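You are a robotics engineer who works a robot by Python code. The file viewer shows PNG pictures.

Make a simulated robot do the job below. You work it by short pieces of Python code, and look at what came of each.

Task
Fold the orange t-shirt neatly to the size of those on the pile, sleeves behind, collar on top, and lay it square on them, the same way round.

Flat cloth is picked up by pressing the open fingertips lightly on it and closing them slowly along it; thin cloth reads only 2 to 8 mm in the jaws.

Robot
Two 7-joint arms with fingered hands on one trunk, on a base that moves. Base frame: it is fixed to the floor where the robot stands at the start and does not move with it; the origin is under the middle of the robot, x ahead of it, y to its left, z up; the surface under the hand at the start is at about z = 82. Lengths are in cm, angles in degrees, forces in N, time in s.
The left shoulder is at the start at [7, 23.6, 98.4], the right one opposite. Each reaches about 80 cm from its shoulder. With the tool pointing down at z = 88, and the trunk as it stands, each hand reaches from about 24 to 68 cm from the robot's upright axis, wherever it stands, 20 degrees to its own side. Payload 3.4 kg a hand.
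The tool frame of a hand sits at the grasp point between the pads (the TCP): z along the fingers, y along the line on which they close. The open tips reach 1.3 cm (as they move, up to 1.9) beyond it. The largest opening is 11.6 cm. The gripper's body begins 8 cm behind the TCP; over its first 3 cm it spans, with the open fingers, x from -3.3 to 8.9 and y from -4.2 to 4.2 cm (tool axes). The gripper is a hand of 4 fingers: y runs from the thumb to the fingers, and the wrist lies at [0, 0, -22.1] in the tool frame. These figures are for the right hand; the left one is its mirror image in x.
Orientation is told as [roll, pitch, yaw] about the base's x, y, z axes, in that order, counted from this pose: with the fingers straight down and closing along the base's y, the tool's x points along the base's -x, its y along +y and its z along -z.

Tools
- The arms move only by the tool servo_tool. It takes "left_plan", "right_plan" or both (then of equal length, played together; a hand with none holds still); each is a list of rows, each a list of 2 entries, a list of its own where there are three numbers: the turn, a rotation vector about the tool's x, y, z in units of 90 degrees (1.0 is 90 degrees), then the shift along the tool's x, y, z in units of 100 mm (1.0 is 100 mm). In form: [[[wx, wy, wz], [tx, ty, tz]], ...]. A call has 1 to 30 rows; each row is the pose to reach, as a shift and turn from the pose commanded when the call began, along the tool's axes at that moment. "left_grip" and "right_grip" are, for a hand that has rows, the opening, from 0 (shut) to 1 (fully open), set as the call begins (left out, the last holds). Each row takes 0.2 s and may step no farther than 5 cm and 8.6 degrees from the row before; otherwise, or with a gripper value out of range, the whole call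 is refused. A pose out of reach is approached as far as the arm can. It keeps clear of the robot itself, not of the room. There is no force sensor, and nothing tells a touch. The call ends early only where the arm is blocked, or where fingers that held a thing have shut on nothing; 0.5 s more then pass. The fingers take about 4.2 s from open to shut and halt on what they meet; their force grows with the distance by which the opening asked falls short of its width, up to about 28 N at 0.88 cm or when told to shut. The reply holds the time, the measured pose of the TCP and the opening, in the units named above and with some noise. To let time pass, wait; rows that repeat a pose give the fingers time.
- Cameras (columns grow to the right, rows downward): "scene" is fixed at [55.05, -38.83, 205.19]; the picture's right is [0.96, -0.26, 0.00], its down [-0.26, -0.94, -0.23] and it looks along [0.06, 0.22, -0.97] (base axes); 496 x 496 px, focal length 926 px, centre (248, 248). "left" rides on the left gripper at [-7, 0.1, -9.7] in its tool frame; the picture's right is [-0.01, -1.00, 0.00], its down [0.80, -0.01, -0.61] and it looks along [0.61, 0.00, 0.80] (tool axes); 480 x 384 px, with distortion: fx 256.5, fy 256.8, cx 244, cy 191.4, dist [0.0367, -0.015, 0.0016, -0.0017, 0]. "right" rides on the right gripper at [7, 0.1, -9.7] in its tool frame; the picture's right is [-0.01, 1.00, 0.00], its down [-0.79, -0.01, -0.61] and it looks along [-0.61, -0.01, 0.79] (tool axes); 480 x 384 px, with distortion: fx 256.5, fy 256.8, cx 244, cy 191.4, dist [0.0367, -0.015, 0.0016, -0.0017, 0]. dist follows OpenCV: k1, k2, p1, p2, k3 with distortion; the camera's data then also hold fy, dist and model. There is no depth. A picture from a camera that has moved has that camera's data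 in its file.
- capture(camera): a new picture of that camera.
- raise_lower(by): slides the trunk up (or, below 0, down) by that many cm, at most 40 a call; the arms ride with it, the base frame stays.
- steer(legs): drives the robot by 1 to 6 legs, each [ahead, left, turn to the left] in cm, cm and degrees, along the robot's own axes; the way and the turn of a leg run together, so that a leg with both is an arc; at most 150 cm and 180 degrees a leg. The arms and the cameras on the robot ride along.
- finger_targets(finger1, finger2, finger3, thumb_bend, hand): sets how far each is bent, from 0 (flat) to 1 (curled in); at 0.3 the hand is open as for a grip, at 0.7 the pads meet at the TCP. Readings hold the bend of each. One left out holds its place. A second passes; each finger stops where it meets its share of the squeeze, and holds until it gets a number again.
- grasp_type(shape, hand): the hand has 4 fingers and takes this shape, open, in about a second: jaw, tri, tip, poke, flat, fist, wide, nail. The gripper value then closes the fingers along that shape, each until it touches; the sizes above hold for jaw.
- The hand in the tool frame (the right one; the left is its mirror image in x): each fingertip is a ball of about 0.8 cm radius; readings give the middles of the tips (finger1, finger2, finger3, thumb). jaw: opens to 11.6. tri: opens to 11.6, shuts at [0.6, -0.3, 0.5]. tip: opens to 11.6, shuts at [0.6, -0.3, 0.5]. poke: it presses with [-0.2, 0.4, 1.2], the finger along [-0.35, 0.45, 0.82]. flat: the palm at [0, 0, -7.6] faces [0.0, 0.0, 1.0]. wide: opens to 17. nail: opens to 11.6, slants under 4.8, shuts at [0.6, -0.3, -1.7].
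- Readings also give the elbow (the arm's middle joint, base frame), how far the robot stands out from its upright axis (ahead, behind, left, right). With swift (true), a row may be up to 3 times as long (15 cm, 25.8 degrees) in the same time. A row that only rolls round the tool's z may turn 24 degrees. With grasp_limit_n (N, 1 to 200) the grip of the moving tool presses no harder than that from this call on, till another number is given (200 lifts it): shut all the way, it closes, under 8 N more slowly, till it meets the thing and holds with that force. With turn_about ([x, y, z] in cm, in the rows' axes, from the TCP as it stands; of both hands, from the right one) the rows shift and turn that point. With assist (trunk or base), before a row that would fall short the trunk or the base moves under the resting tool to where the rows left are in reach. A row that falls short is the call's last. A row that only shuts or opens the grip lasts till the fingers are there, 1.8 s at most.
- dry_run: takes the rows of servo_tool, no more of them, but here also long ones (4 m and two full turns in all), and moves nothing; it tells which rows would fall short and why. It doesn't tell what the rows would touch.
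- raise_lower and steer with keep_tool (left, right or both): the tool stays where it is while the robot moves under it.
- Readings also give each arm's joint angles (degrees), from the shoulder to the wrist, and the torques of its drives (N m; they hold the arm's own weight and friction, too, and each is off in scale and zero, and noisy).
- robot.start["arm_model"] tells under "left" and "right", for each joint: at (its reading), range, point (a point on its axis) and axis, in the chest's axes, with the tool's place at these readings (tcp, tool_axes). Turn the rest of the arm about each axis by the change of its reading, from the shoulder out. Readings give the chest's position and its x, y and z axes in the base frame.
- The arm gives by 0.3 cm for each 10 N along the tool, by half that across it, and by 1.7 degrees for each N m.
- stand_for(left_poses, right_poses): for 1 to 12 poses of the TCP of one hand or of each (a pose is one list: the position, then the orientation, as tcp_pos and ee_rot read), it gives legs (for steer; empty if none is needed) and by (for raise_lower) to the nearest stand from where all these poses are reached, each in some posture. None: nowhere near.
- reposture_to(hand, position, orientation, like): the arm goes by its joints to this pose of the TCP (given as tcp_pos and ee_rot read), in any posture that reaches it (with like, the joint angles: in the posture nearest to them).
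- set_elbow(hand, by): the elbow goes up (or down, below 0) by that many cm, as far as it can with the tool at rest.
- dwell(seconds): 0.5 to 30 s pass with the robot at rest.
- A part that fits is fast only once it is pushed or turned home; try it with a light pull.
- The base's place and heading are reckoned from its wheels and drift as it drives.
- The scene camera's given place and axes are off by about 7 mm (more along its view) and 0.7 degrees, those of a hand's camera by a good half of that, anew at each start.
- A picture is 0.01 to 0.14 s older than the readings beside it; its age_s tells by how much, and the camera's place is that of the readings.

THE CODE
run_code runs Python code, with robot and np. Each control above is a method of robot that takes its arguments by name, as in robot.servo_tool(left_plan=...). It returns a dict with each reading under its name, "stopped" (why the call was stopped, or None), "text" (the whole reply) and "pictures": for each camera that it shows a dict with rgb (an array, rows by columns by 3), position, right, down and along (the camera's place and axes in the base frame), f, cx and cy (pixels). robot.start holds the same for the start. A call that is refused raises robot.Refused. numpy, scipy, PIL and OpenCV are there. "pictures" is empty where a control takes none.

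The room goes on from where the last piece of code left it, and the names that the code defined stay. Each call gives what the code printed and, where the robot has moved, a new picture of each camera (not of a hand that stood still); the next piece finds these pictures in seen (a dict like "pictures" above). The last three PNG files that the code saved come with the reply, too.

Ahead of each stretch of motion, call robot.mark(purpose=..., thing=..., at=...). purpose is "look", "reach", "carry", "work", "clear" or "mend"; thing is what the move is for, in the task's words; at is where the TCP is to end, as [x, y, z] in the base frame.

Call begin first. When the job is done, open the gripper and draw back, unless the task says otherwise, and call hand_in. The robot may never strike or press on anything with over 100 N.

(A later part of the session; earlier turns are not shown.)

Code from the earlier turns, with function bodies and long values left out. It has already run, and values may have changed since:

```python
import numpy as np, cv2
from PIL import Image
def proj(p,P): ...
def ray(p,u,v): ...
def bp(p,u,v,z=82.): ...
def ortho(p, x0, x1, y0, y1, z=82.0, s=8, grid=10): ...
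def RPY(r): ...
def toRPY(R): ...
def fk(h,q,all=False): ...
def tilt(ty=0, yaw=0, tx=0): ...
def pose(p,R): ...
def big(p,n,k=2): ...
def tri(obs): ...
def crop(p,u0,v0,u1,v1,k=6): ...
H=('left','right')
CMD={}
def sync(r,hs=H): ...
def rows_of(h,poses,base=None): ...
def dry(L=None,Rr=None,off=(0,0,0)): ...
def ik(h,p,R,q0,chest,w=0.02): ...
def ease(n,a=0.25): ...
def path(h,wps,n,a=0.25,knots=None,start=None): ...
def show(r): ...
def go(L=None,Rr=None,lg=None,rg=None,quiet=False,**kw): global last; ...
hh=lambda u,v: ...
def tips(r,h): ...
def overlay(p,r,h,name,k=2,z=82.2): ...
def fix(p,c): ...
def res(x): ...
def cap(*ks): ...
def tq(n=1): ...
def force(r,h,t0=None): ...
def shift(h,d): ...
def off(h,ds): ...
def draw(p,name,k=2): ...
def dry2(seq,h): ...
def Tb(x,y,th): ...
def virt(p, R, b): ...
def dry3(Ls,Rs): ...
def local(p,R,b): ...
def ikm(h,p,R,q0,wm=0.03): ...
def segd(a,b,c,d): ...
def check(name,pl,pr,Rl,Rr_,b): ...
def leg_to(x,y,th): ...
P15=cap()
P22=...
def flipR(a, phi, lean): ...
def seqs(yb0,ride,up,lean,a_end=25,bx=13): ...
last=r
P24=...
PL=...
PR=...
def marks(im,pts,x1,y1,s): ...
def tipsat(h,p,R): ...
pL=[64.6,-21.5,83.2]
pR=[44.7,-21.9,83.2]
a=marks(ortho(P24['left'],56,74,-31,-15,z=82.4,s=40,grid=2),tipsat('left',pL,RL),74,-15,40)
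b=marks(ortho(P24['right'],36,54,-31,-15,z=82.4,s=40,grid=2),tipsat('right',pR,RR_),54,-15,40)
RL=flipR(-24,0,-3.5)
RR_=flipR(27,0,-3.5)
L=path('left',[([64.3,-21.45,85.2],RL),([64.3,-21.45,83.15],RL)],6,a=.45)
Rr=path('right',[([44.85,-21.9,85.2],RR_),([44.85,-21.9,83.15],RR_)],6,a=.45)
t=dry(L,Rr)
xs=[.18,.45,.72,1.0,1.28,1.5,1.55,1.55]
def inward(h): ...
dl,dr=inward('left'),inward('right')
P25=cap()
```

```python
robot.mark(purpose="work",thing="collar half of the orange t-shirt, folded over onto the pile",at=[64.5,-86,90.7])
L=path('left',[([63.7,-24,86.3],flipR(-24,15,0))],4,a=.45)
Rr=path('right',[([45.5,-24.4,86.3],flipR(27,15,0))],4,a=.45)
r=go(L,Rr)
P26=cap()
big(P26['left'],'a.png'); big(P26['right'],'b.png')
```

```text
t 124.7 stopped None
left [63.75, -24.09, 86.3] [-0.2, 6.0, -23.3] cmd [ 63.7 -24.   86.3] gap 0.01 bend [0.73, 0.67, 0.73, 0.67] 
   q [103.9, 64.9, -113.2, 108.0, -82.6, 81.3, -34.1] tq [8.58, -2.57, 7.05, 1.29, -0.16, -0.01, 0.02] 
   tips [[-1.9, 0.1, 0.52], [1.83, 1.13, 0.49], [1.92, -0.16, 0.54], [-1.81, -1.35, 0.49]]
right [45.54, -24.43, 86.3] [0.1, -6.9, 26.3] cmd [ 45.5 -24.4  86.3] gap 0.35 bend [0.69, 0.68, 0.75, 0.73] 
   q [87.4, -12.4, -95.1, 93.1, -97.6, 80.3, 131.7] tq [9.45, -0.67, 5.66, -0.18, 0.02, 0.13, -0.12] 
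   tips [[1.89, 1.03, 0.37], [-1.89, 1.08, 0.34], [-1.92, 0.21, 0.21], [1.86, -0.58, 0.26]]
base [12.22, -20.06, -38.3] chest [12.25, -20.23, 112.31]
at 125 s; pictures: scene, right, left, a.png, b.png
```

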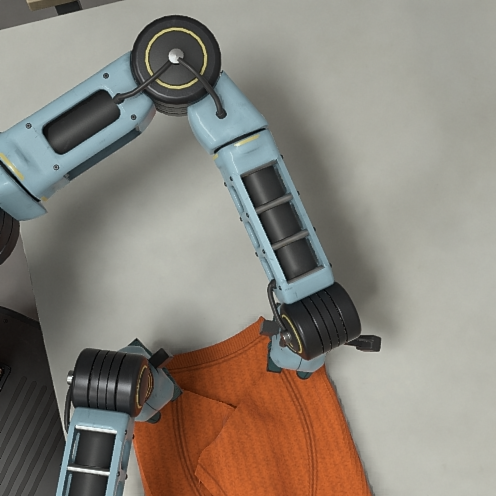

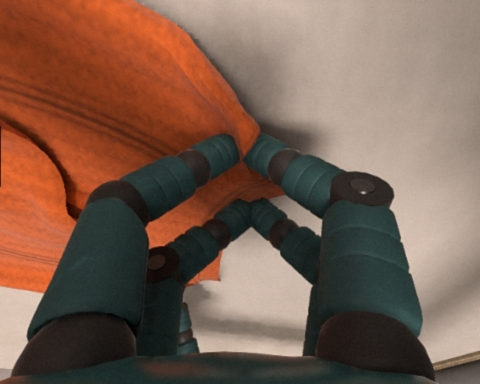

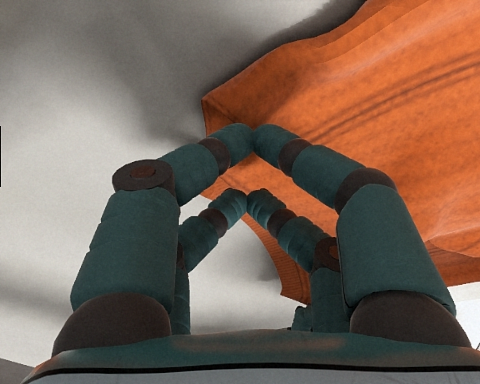

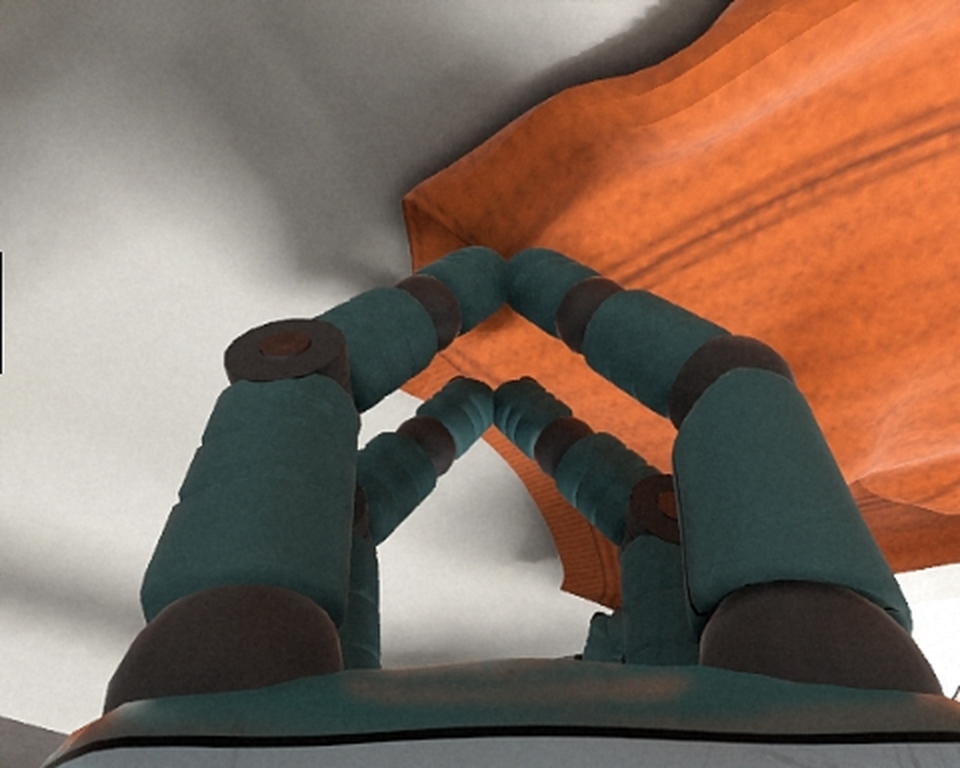

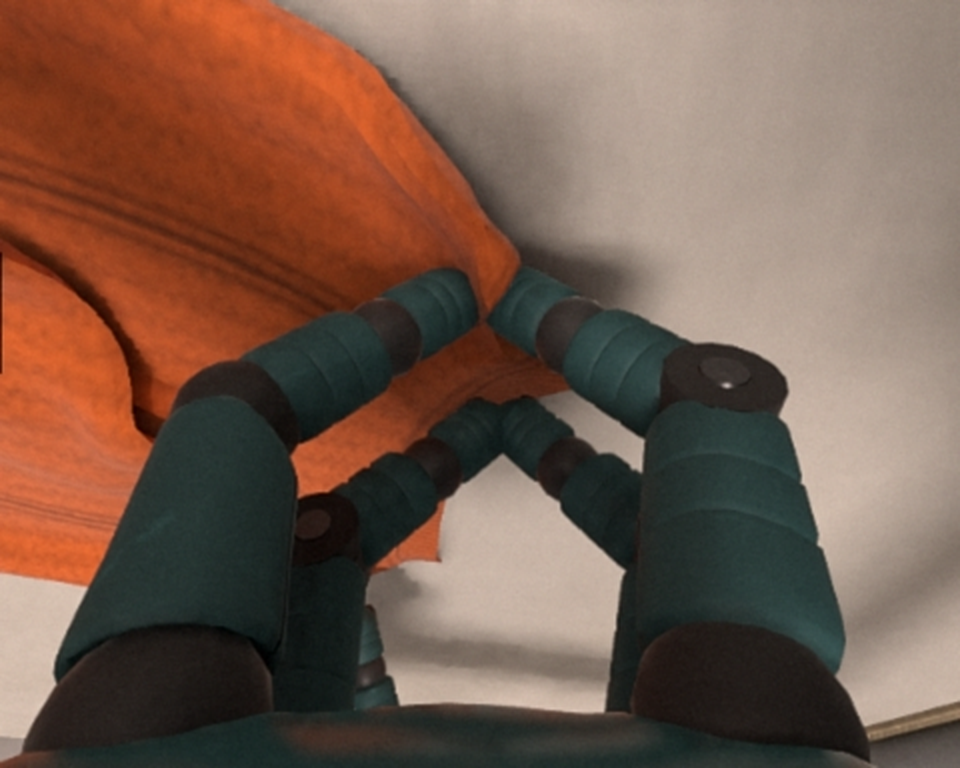

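```python
print([bp(P26['left'],*hh(*a),82.6).round(2)[:2].tolist() for a in [(403,200),(412,272),(403,390),(560,92),(733,0)]])
c=bp(P26['left'],*hh(403,200),82.6)
aL=-32; yd=np.array([-np.sin(np.radians(aL)),np.cos(np.radians(aL)),0]); xd=np.array([np.cos(np.radians(aL)),np.sin(np.radians(aL)),0])
G=4.1; hw=(G+1.6)/2
pL=c+yd*(0.65-hw)-xd*(1.9+0.45); pL[2]=83.05; print(pL)
T=[pL+xd*i*1.9+yd*j*hw for i in(-1,1) for j in (-1,1)]
Image.fromarray(marks(ortho(P26['left'],56,74,-31,-15,z=82.6,s=40,grid=2),T,74,-15,40)).save('a.png')
```

```text
[[66.84, -22.53], [64.91, -21.73], [60.92, -19.2], [67.64, -26.98], [67.86, -30.68]]
[ 63.68582395 -23.14752962  83.05      ]
at 125 s; pictures: a.png
```

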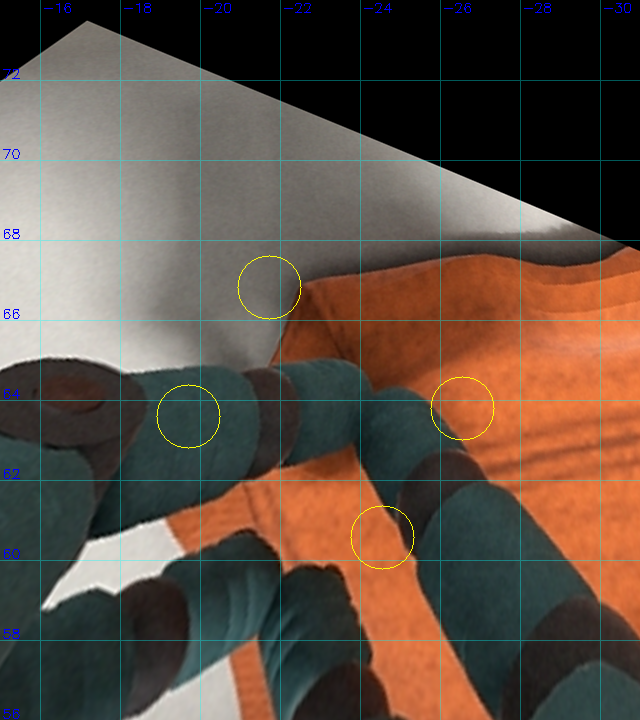

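```python
aL=-38; yd=np.array([-np.sin(np.radians(aL)),np.cos(np.radians(aL)),0]); xd=np.array([np.cos(np.radians(aL)),np.sin(np.radians(aL)),0])
pL=c+yd*(0.95-hw)-xd*(1.9+0.15); pL[2]=83.1; print(pL)
RL=flipR(aL,0,-3.5)
robot.mark(purpose="mend",thing="far shoulder of the orange t-shirt, missed at the first pinch",at=pL.tolist())
L=path('left',[(pL+[0,0,3.0],RL),(pL+[0,0,2.2],RL),(pL,RL)],11,a=.25,knots=[0,.45,.7,1])
t0=tq()
r=go(L,None,G)
print(force(r,'left',t0['left']))
P27a=cap('left')
Image.fromarray(crop(P27a['left'],130,60,360,280,4)).save('a.png')
```

```text
[ 64.05938051 -22.76224848  83.1       ]
t 128.0 stopped None
left [64.09, -22.83, 83.52] [-3.2, 0.0, -37.9] cmd [ 64.06 -22.76  83.1 ] gap 4.17 bend [0.56, 0.56, 0.56, 0.56] 
   q [100.3, 71.1, -113.7, 112.6, -89.9, 73.7, -49.1] tq [5.54, -1.91, 3.29, 1.8, -0.22, -0.58, 0.02] 
   tips [[-1.9, 2.77, 0.4], [1.83, 2.78, 0.46], [1.94, -2.86, 0.39], [-1.77, -2.78, 0.35]]
right [45.46, -24.4, 86.28] [0.0, -6.9, 26.3] cmd [ 45.5 -24.4  86.3] gap 0.34 bend [0.69, 0.68, 0.75, 0.73] 
   q [87.3, -12.5, -95.2, 92.8, -97.5, 80.2, 131.5] tq [9.22, -1.06, 5.8, -0.02, -0.01, 0.09, -0.11] 
   tips [[1.89, 1.03, 0.37], [-1.89, 1.08, 0.34], [-1.92, 0.21, 0.21], [1.9, -0.49, 0.39]]
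base [12.22, -20.06, -38.3] chest [12.07, -20.17, 112.33]
[0.7 0.  9.5]
at 128 s; pictures: scene, left, a.png
```

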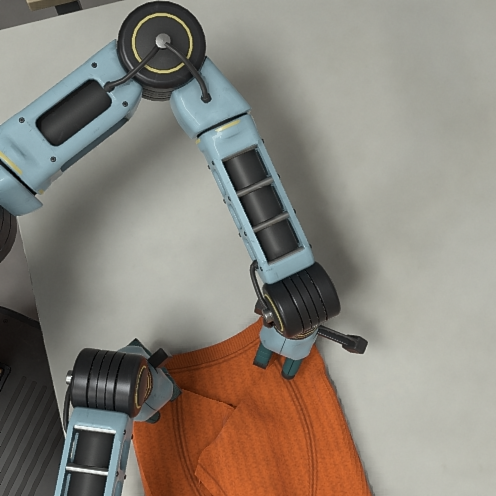

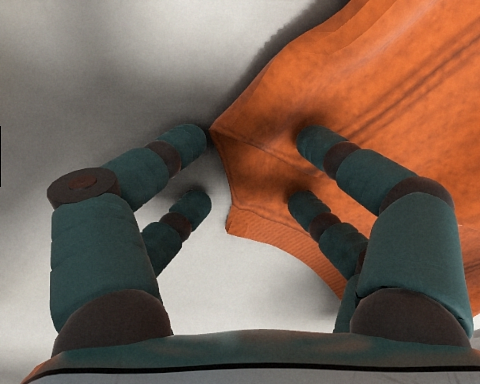

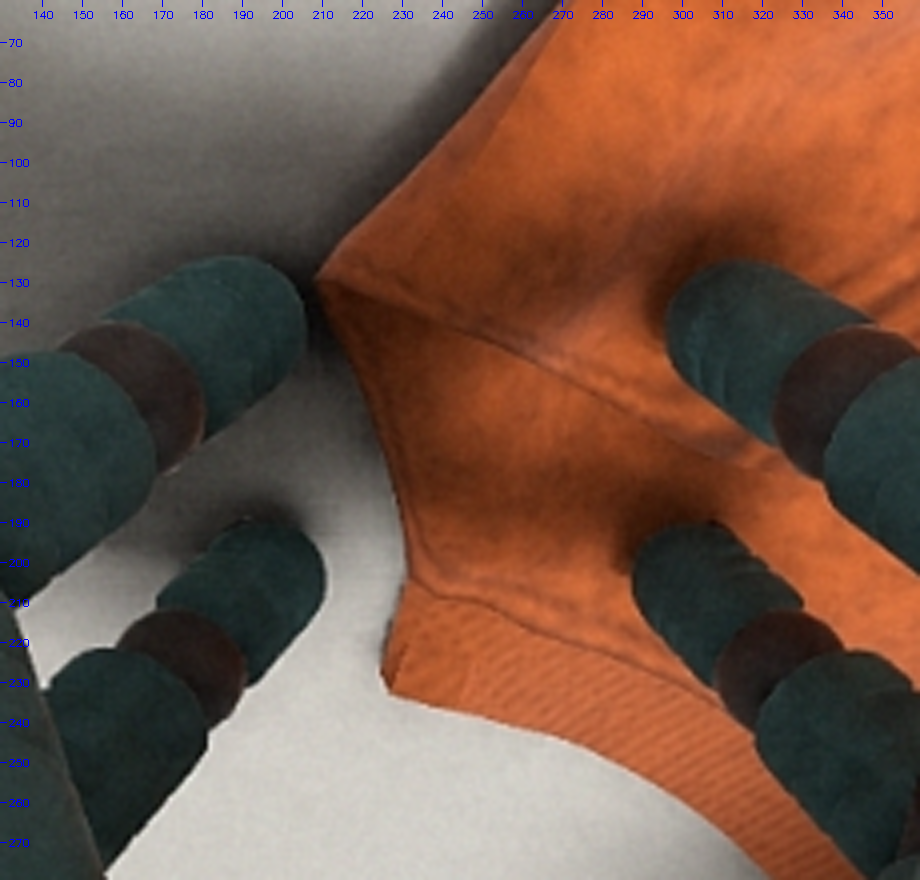

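```python
xs=[0,.1,.2,.32,.45,.58,.7,.8,.8]
dl=inward('left')
r=go(off('left',[dl*x for x in xs]),None,0)
P27=cap('left')
Image.fromarray(crop(P27['left'],130,60,360,280,4)).save('a.png')
```

```text
t 131.4 stopped None
left [63.63, -23.43, 83.3] [-3.4, -0.2, -37.9] cmd [ 63.57 -23.39  83.1 ] gap 1.53 bend [0.7, 0.69, 0.73, 0.67] 
   q [99.9, 70.5, -113.5, 113.4, -90.3, 73.1, -47.6] tq [6.32, -2.3, 5.06, 2.29, 0.07, -0.06, 0.02] 
   tips [[-1.94, 0.93, 0.1], [1.93, 1.11, 0.08], [1.92, -0.32, 0.05], [-1.98, -0.67, 0.14]]
right [45.52, -24.42, 86.28] [0.1, -6.9, 26.3] cmd [ 45.5 -24.4  86.3] gap 0.34 bend [0.69, 0.68, 0.75, 0.73] 
   q [87.3, -12.5, -95.2, 93.0, -97.5, 80.3, 131.6] tq [9.77, -0.65, 5.72, 0.25, -0.02, 0.12, -0.07] 
   tips [[1.89, 1.03, 0.37], [-1.89, 1.08, 0.34], [-1.92, 0.21, 0.21], [1.9, -0.49, 0.39]]
base [12.23, -20.06, -38.3] chest [12.21, -20.2, 112.31]
at 131 s; pictures: scene, left, a.png
```

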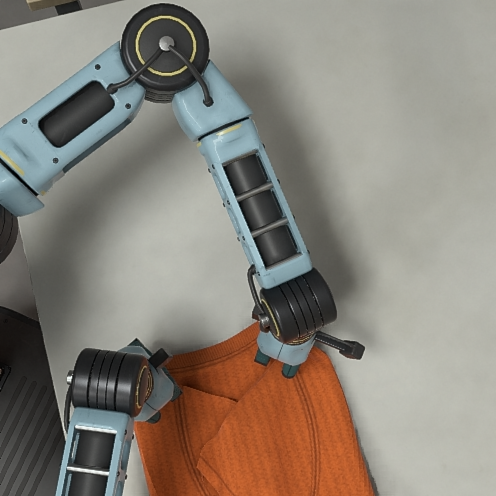

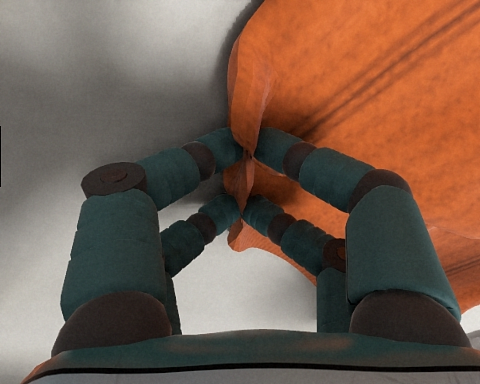

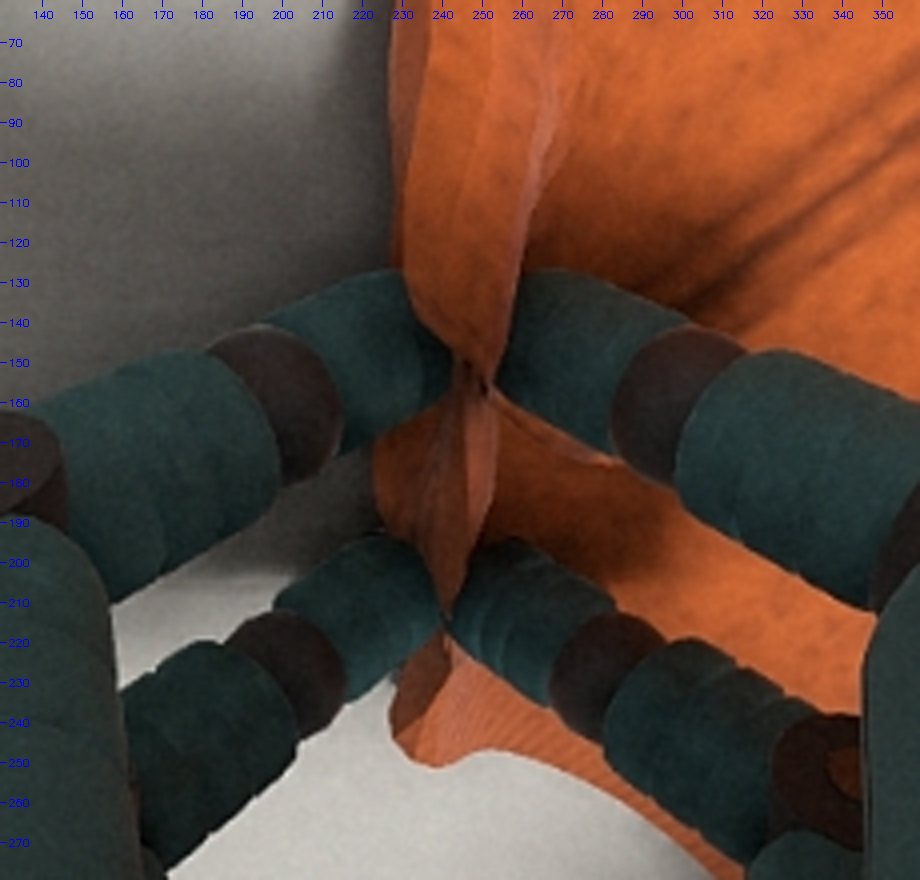

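```python
OFF={'left':np.array([-1.9,0.15,0.3]),'right':np.array([1.9,0.25,0.35])}
def at(h,p,R): return (np.array(p,float)-R@OFF[h],R)
def pin(h): return CMD[h][0]+CMD[h][1]@OFF[h]
print(pin('left'),pin('right'))
kn=[0,.26,.62,1]
L=path('left',[at('left',[65.8,-25.6,86.5],tilt(0,-32)),at('left',[66.3,-29.8,91],tilt(0,-12,6)),at('left',[66.5,-35,93.7],tilt(0,10,14))],15,a=.25,knots=kn)
Rr=path('right',[at('right',[43.65,-25.8,86.7],tilt(0,24)),at('right',[43.55,-29.8,91],tilt(0,10,6)),at('right',[43.5,-35,93.7],tilt(0,-8,14))],15,a=.25,knots=kn)
t=dry(L,Rr); print(t)
if t.startswith('every'):
    robot.mark(purpose="work",thing="collar half of the orange t-shirt, folded over onto the pile",at=[65.3,-86,90.7])
    r=go(L,Rr)
    P28=cap()
    big(P28['left'],'a.png'); big(P28['right'],'b.png')
```

```text
[ 65.14497316 -24.45886482  82.79140228] [ 43.73359126 -24.99072453  85.72917191]
every row is in reach
left fingertips at the last pose, as now bent (base frame): [[66.4, -34.3, 94.1], [62.6, -34.8, 94.0], [62.8, -36.2, 93.7], [66.7, -35.9, 93.7]]
right fingertips at the last pose, as now bent (base frame): [[43.6, -34.3, 93.9], [47.4, -34.7, 93.8], [47.3, -35.6, 93.7], [43.4, -35.8, 93.5]]
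t 134.9 stopped None
left [64.66, -35.64, 93.85] [13.9, -2.6, 9.6] cmd [ 64.65 -35.54  93.88] gap 1.36 bend [0.7, 0.69, 0.74, 0.68] 
   q [107.4, 32.4, -109.5, 81.4, -75.7, 96.6, 3.9] tq [12.02, -0.56, 6.43, -0.39, -0.55, 0.15, 0.09] 
   tips [[-1.94, 0.93, 0.1], [1.93, 1.11, 0.08], [1.86, -0.29, 0.01], [-1.75, -0.78, 0.05]]
right [45.38, -35.62, 93.92] [13.8, 2.1, -7.8] cmd [ 45.35 -35.58  93.92] gap 0.34 bend [0.69, 0.68, 0.75, 0.73] 
   q [88.2, 9.7, -82.5, 97.1, -81.8, 86.9, 147.1] tq [11.71, 0.19, 5.51, 0.33, 0.21, 0.09, -0.01] 
   tips [[1.89, 1.03, 0.37], [-1.89, 1.08, 0.34], [-1.92, 0.21, 0.21], [1.79, -0.54, 0.27]]
base [12.22, -20.06, -38.3] chest [12.25, -20.37, 112.15]
at 135 s; pictures: scene, right, left, a.png, b.png
```

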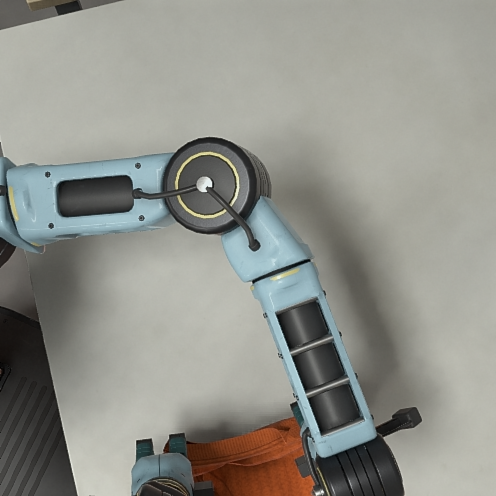

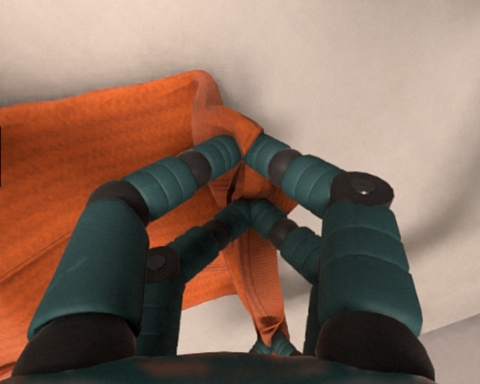

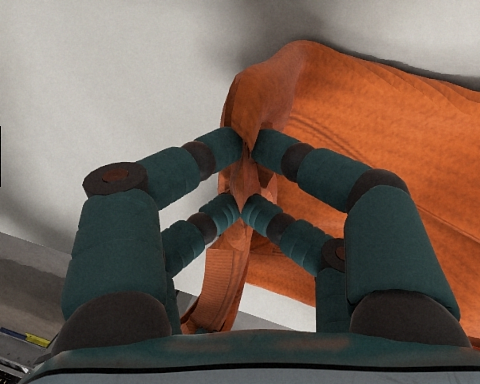

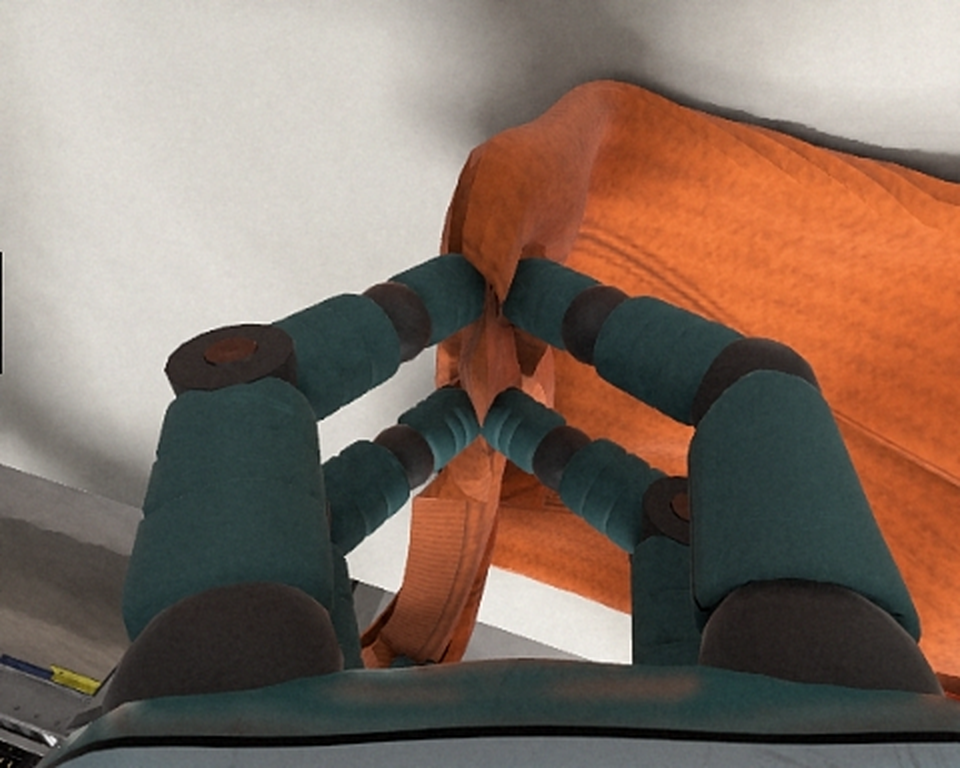

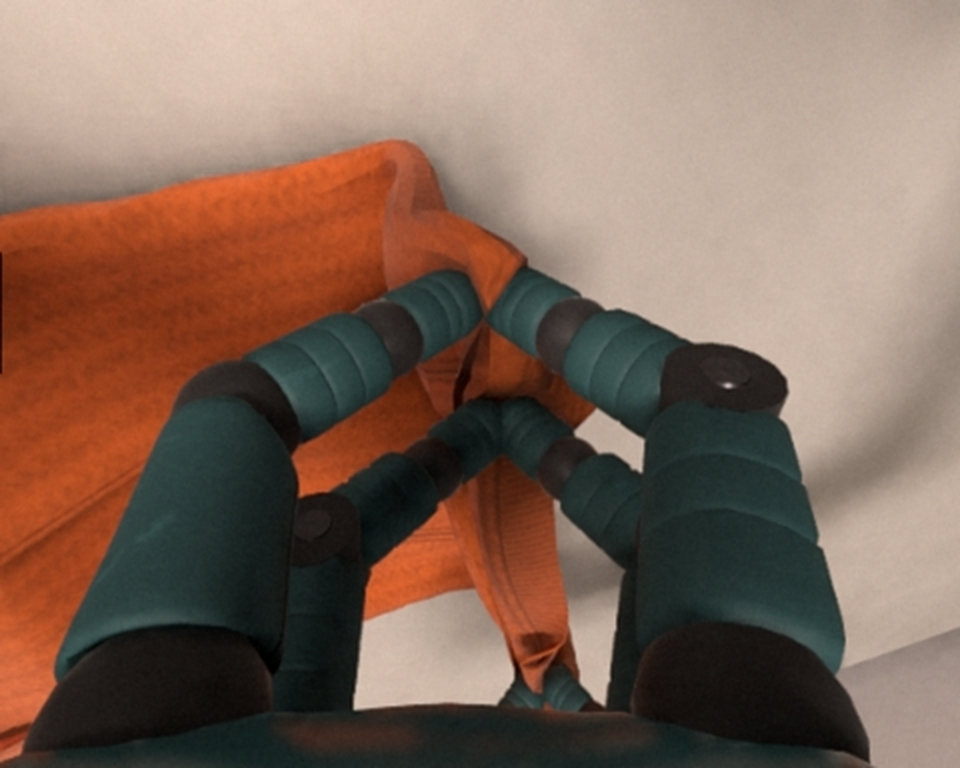

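```python
bx,by,bt=last['robot x, y, heading']
r=robot.steer(legs=[leg_to(bx+0.5,by-45,bt)]); last=r; sync(r); print(r['text'].split('clock')[0]); show(r)
print(pin('left'),pin('right'))
P29=cap()
big(P29['left'],'a.png'); big(P29['right'],'b.png')
Image.fromarray(np.hstack([ortho(P29[h],35,78,-95,-48,z=88.3,s=15,grid=5) for h in H])).save('c.png')
```

```text
t 138.4 stopped None
left [65.33, -79.99, 93.88] [13.8, -2.6, 10.1] cmd [ 65.33 -79.99  93.88] gap 1.34 bend [0.7, 0.69, 0.74, 0.68] 
   q [107.5, 32.5, -109.5, 81.6, -75.7, 96.5, 4.0] tq [11.5, -1.27, 6.79, -0.78, -0.45, 0.17, 0.03] 
   tips [[-1.94, 0.93, 0.1], [1.93, 1.11, 0.08], [1.86, -0.29, 0.01], [-1.75, -0.78, 0.05]]
right [46.01, -80.17, 93.93] [13.9, 2.0, -7.2] cmd [ 46.01 -80.17  93.93] gap 0.34 bend [0.69, 0.68, 0.75, 0.73] 
   q [88.1, 9.9, -82.4, 97.3, -81.8, 86.8, 147.1] tq [11.72, -0.19, 5.6, -0.18, 0.24, 0.05, -0.1] 
   tips [[1.89, 1.03, 0.37], [-1.89, 1.08, 0.34], [-1.92, 0.21, 0.21], [1.79, -0.54, 0.27]]
base [12.22, -64.77, -38.1] chest [12.79, -65.23, 112.15]
[ 67.17194881 -79.4412494   93.71089249] [ 44.15739992 -79.60660618  93.71678567]
at 138 s; pictures: scene, right, left, a.png, b.png, c.png
```

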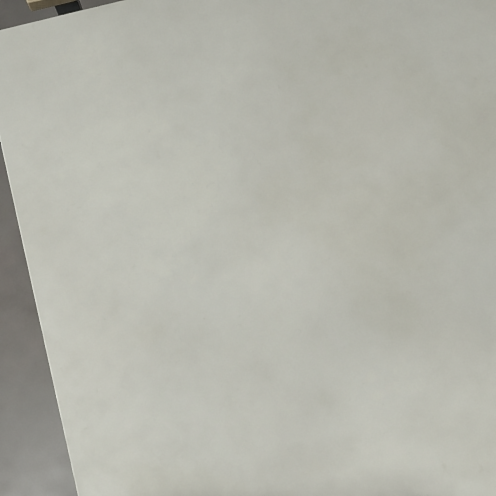

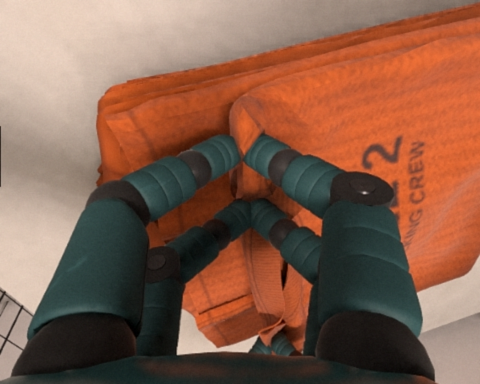

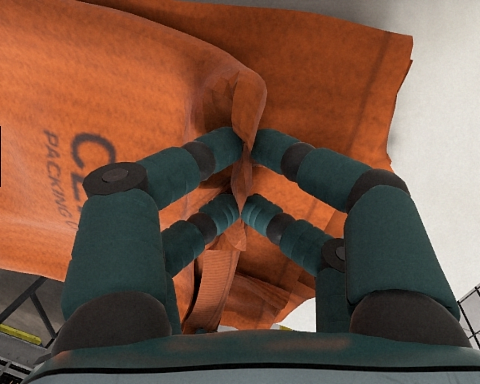

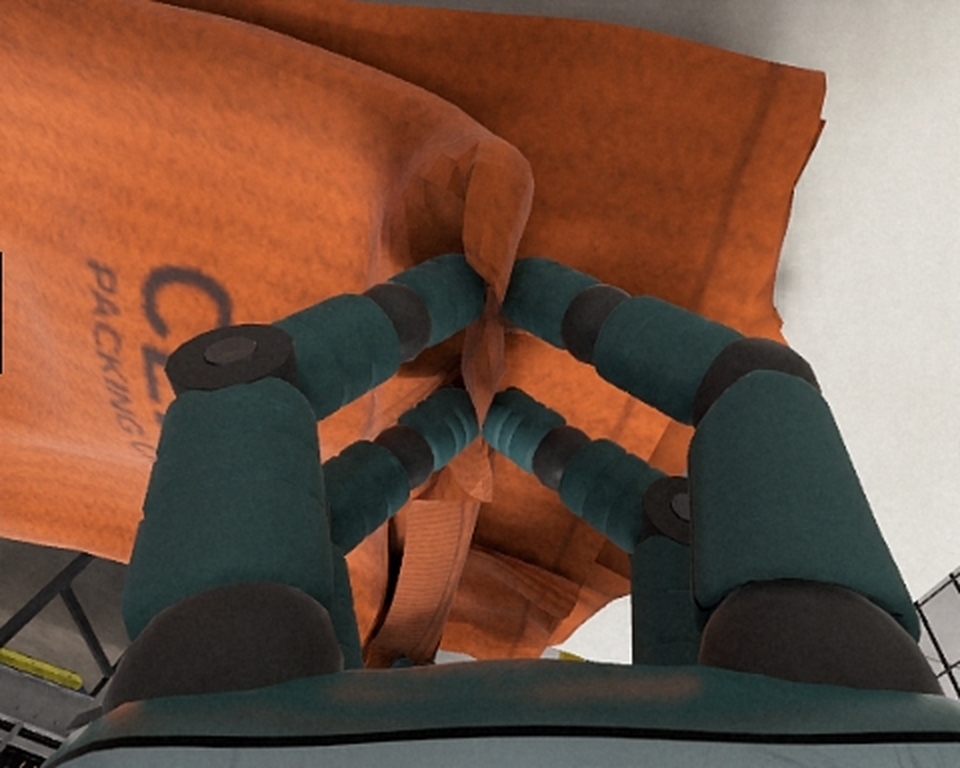

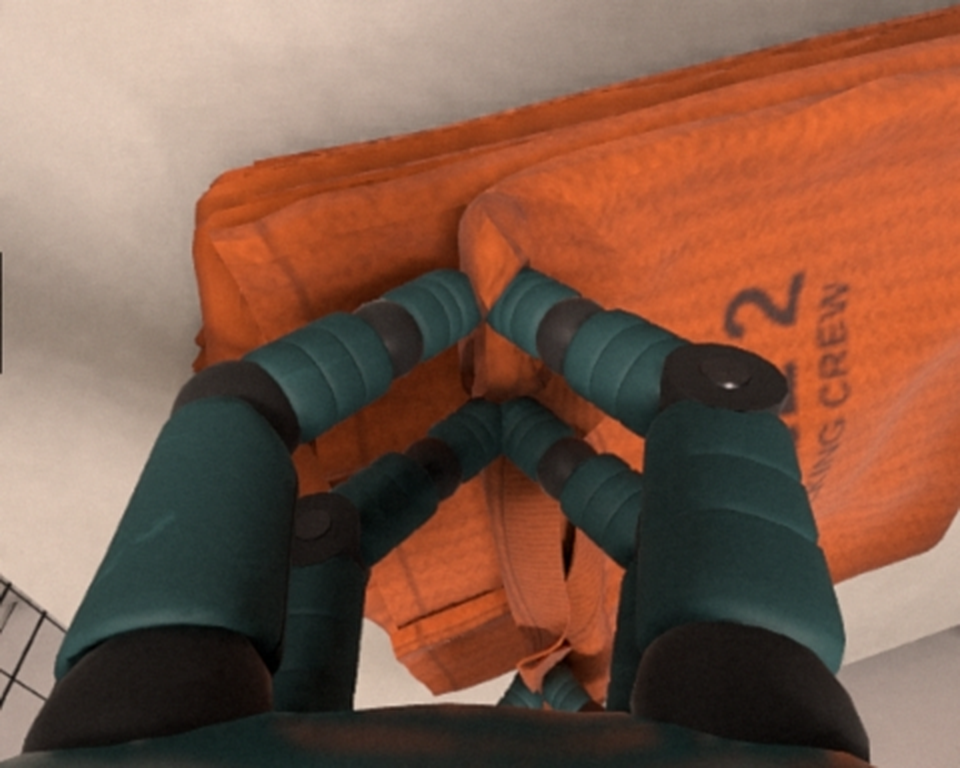

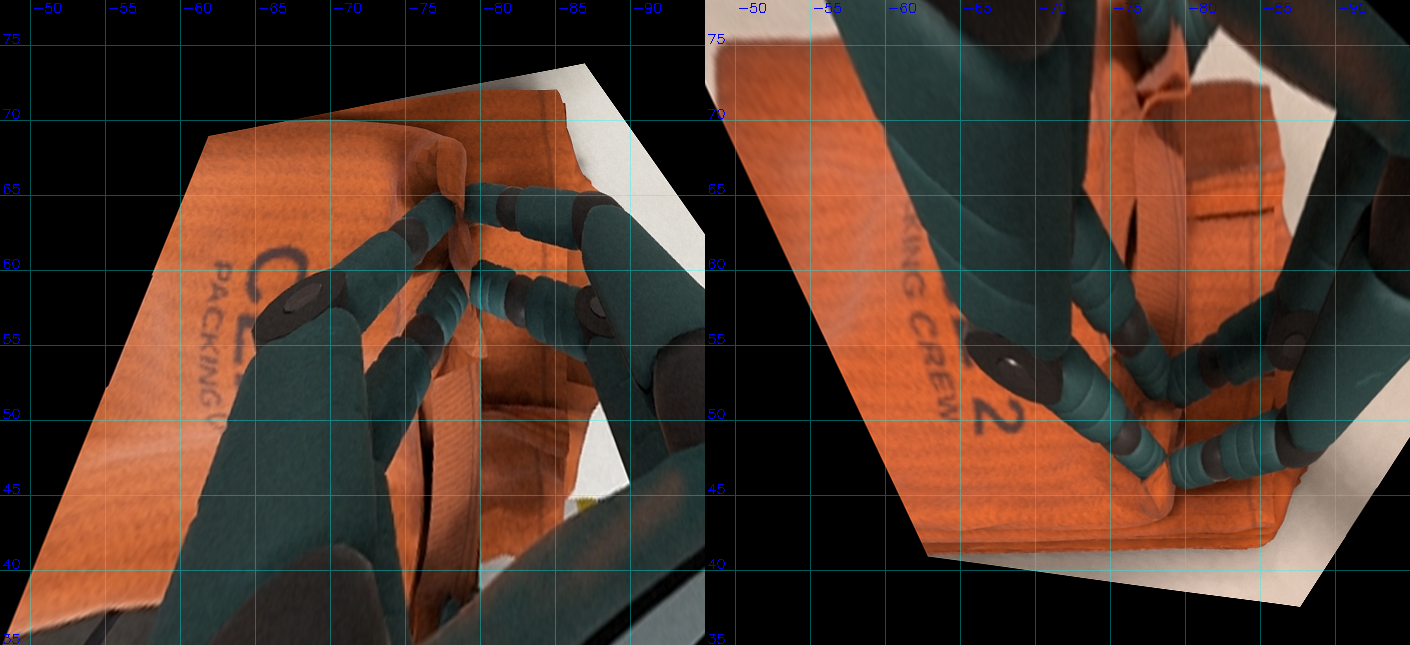

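```python
print('far hem corner',tri([(P29['left'],*hh(825,72)),(P29['right'],*hh(435,693))]))
print('near hem corner',tri([(P29['left'],*hh(548,646)),(P29['right'],*hh(212,240))]),bp(P29['right'],*hh(212,240),88.6))
for z in (85,86,87): print('pile near corner',z,bp(P29['right'],*hh(200,205),z).round(1),bp(P29['right'],*hh(220,176),z).round(1),bp(P29['right'],*hh(955,10),z).round(1))
print('P22 far edge',[bp(P22['left'],*hh(*a),88.5).round(1) for a in [(531,300),(546,180),(541,5)]])
print('P22 near',[bp(P22['right'],*hh(*a),88.6).round(1) for a in [(530,162),(524,400),(510,630)]])
print('P29 far edge',[bp(P29['left'],*hh(*a),88.5).round(1) for a in [(825,72),(650,25),(350,2)]])
for z in (89,90,91): print('fold far corner',z,bp(P29['right'],*hh(940,543),z).round(1),bp(P29['right'],*hh(835,584),z).round(1),'near edge',bp(P29['right'],*hh(955,72),z).round(1),bp(P29['left'],*hh(0,537),z).round(1))
print('2',tri([(P29['right'],*hh(742,325)),(P15['right'],*hh(470,487))])[0])
Image.fromarray(crop(P29['left'],330,10,440,190,6)).save('a.png')
Image.fromarray(crop(P29['right'],80,60,200,200,7)).save('b.png')
```

```text
far hem corner (array([ 72.07, -85.33,  88.2 ]), [[4.2, 1.0], [1.4, -0.9]])
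near hem corner (array([ 43.32, -86.05,  87.52]), [[0.8, 0.5], [1.8, -0.6]]) [ 43.02767548 -85.8390959   88.6       ]
pile near corner 85 [ 42.9 -86.8  85. ] [ 42.2 -85.8  85. ] [ 41.7 -58.9  85. ]
pile near corner 86 [ 42.7 -86.5  86. ] [ 42.  -85.6  86. ] [ 41.5 -60.1  86. ]
pile near corner 87 [ 42.5 -86.2  87. ] [ 41.8 -85.3  87. ] [ 41.4 -61.3  87. ]
P22 far edge [array([ 71.8, -85.9,  88.5]), array([ 72. , -81.3,  88.5]), array([ 71.5, -76.5,  88.5])]
P22 near [array([ 42.6, -85.8,  88.6]), array([ 42.1, -75.5,  88.6]), array([ 41.7, -55. ,  88.6])]
P29 far edge [array([ 72.1, -85. ,  88.5]), array([ 72.2, -80.9,  88.5]), array([ 71.1, -73.3,  88.5])]
fold far corner 89 [ 73.2 -50.   89. ] [ 74.  -57.9  89. ] near edge [ 42.8 -62.9  89. ] [ 37.1 -49.8  89. ]
fold far corner 90 [ 70.8 -52.1  90. ] [ 71.6 -59.5  90. ] near edge [ 42.5 -64.2  90. ] [ 39.4 -51.8  90. ]
fold far corner 91 [ 68.5 -54.2  91. ] [ 69.2 -61.1  91. ] near edge [ 42.2 -65.4  91. ] [ 41.7 -53.9  91. ]
2 [  17.88 -103.56  127.96]
at 138 s; pictures: a.png, b.png
```

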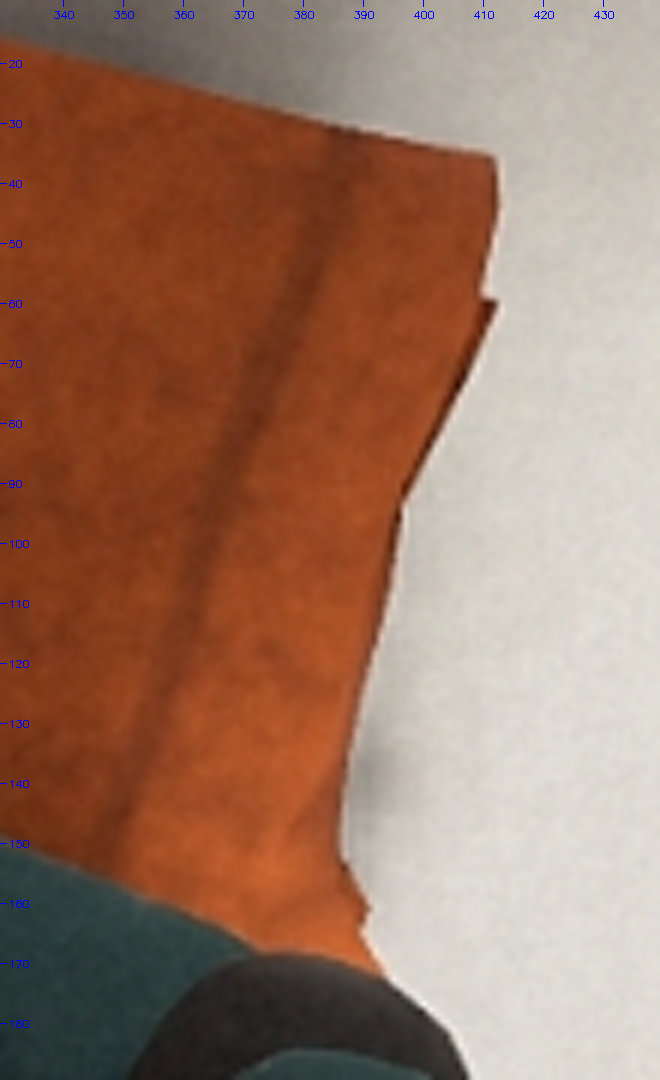

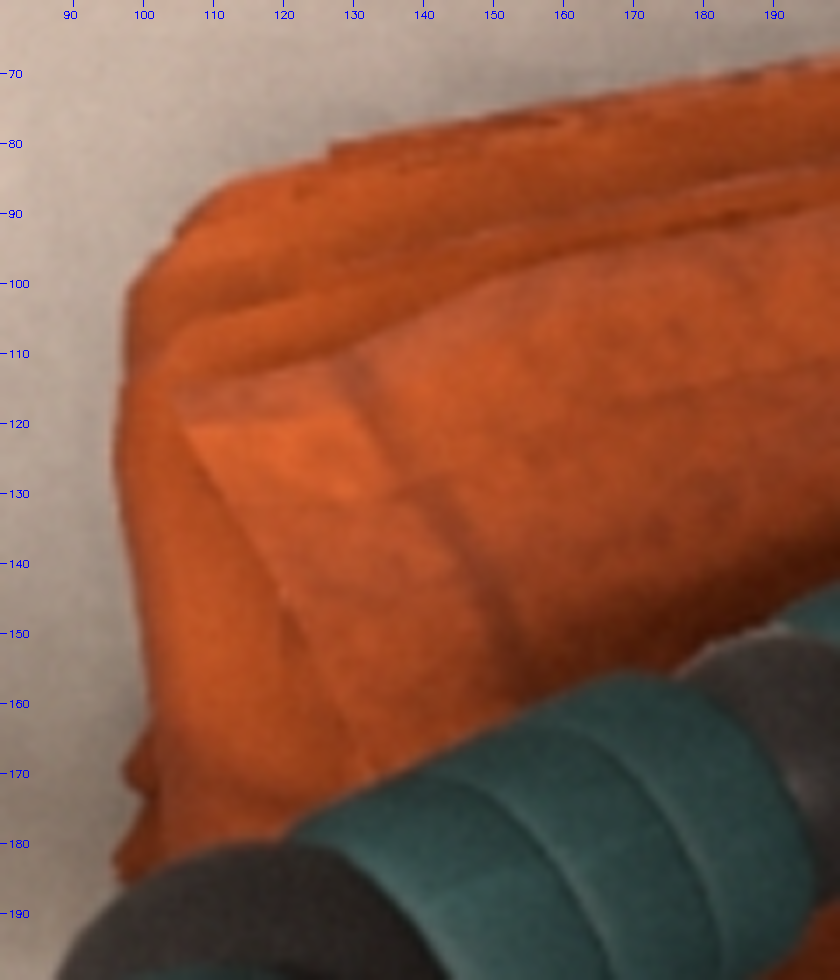

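```python
kn=[0,.55,1]
L=path('left',[at('left',[67.3,-83.3,92.6],flipR(-19,180,26)),at('left',[67.45,-85.6,90.8],flipR(-25,180,35))],10,a=.3,knots=kn)
Rr=path('right',[at('right',[44.1,-83.4,92.6],flipR(15,180,26)),at('right',[44.1,-85.8,90.8],flipR(20,180,35))],10,a=.3,knots=kn)
t=dry(L,Rr); print(t)
if t.startswith('every'):
    r=go(L,Rr)
    P30=cap()
    big(P30['left'],'a.png'); big(P30['right'],'b.png')
    Image.fromarray(np.hstack([ortho(P30[h],35,78,-95,-48,z=90,s=15,grid=5) for h in H])).save('c.png')
```

```text
left hand would fall short: row 7, 8, 9, 10 (row 7: joint 6 at its end (1 is at the shoulder); short by 0.5 cm and 2.0 degrees; no clear posture reaches the last pose from here; it does with the base 10.0 cm ahead and 0.0 to the left; it does with the tool turned by [-27.0, -13.0, 0.0] degrees about the base axes; with assist the robot looks for a place from which the rows are in reach)
left fingertips at the last pose, as now bent (base frame): [[67.2, -85.1, 91.4], [63.7, -86.5, 91.5], [64.2, -87.6, 90.8], [67.7, -86.4, 90.5]]
right fingertips at the last pose, as now bent (base frame): [[44.3, -85.3, 91.2], [47.9, -86.5, 91.3], [47.7, -87.2, 90.9], [44.0, -86.4, 90.4]]
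at 138 s; pictures: scene
```

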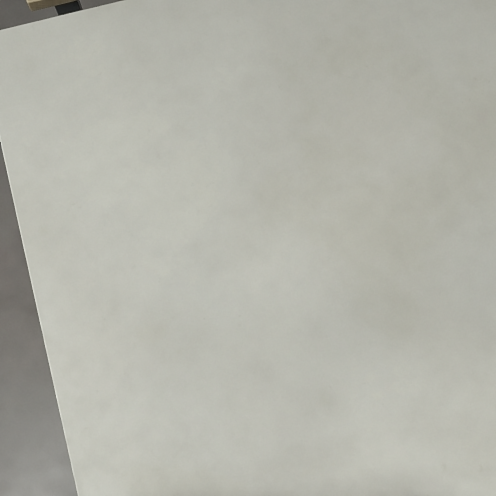

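```python
bx,by,bt=last['robot x, y, heading']
for dy,aL_,ln in ((4.2,25,35),(4.2,22,30),(4.2,18,30),(0,15,22),(0,20,20)):
    b=(bx+0.1,by-dy,bt,0)
    Ls=[(*at('left',[67.35,-84.7,92.4],flipR(-(aL_+10)/2,180,(ln+14)/2)),b),(*at('left',[67.45,-85.6,90.8],flipR(-aL_,180,ln)),b),(*at('left',[67.45,-88,90.8],flipR(-aL_,180,ln*.6)),b),(*at('left',[67.45,-94,90.8],flipR(-aL_,180,0)),b)]
    Rs=[(*at('right',[44.1,-84.8,92.4],flipR(14,180,25)),b),(*at('right',[44.1,-85.8,90.8],flipR(20,180,35)),b),(*at('right',[44.1,-94,90.8],flipR(20,180,0)),b)]
    print(dy,aL_,ln,dry3(Ls,Rs+Rs[-1:])[:200])
```

```text
4.2 25 35 every row is in reach
4.2 22 30 every row is in reach
4.2 18 30 every row is in reach
0 15 22 every row is in reach
0 20 20 every row is in reach
at 138 s; pictures: scene
```

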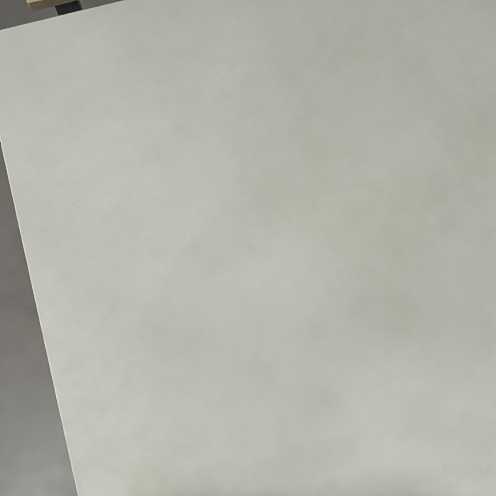

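```python
r=robot.steer(legs=[leg_to(bx+0.1,by-4.0,bt)]); last=r; sync(r); print(r['text'].split('clock')[0],r['robot x, y, heading'],pin('left'),pin('right'))
L=path('left',[at('left',[67.35,-84.7,92.4],flipR(-18,180,25)),at('left',[67.45,-85.6,90.8],flipR(-25,180,35))],8,a=.3,knots=[0,.5,1])
Rr=path('right',[at('right',[44.1,-84.8,92.4],flipR(14,180,25)),at('right',[44.1,-85.8,90.8],flipR(20,180,35))],8,a=.3,knots=[0,.5,1])
t=dry(L,Rr); print(t)
if t.startswith('every') and not r['stopped']:
    r=go(L,Rr)
    P30=cap()
    big(P30['left'],'a.png'); big(P30['right'],'b.png')
    Image.fromarray(np.hstack([ortho(P30[h],35,78,-95,-48,z=90,s=15,grid=5) for h in H])).save('c.png')
```

```text
[12.31, -68.91, -37.9] [ 67.34108421 -83.3284717   93.73051413] [ 44.31641944 -83.51984043  93.72678567]
every row is in reach
left fingertips at the last pose, as now bent (base frame): [[67.2, -85.1, 91.4], [63.7, -86.6, 91.5], [64.2, -87.7, 90.8], [67.7, -86.4, 90.4]]
right fingertips at the last pose, as now bent (base frame): [[44.3, -85.3, 91.2], [47.9, -86.5, 91.3], [47.7, -87.3, 90.9], [44.0, -86.5, 90.4]]
STOPPED stopped in row 6 (right hand): the arm was blocked; the commanded pose is now the measured one
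t 141.5 stopped stopped in row 6 (right hand): the arm was blocked; the commanded pose is now the measured one
left [65.6, -85.32, 92.8] [23.5, -0.5, 16.8] cmd [ 65.85 -86.67  90.96] gap 1.2 bend [0.69, 0.69, 0.73, 0.68] 
   q [102.4, 20.5, -110.7, 61.9, -71.5, 104.9, 2.7] tq [12.04, -1.86, 5.78, -1.72, -0.3, 0.57, 0.06] 
   tips [[-1.9, 1.1, 0.17], [1.84, 1.24, 0.28], [1.91, -0.25, 0.09], [-1.87, -0.52, 0.14]]
right [45.89, -85.28, 92.87] [22.7, 0.3, -12.8] cmd [ 45.75 -86.83  90.94] gap 0.34 bend [0.69, 0.68, 0.75, 0.74] 
   q [82.9, 18.9, -80.8, 103.8, -83.2, 78.9, 148.7] tq [11.09, -0.38, 5.66, 0.15, 0.26, -0.06, -0.11] 
   tips [[1.89, 1.03, 0.37], [-1.89, 1.08, 0.34], [-1.92, 0.21, 0.21], [1.79, -0.54, 0.27]]
base [12.31, -68.9, -37.9] chest [12.93, -69.15, 112.15]
at 142 s; pictures: scene, right, left, a.png, b.png, c.png
```

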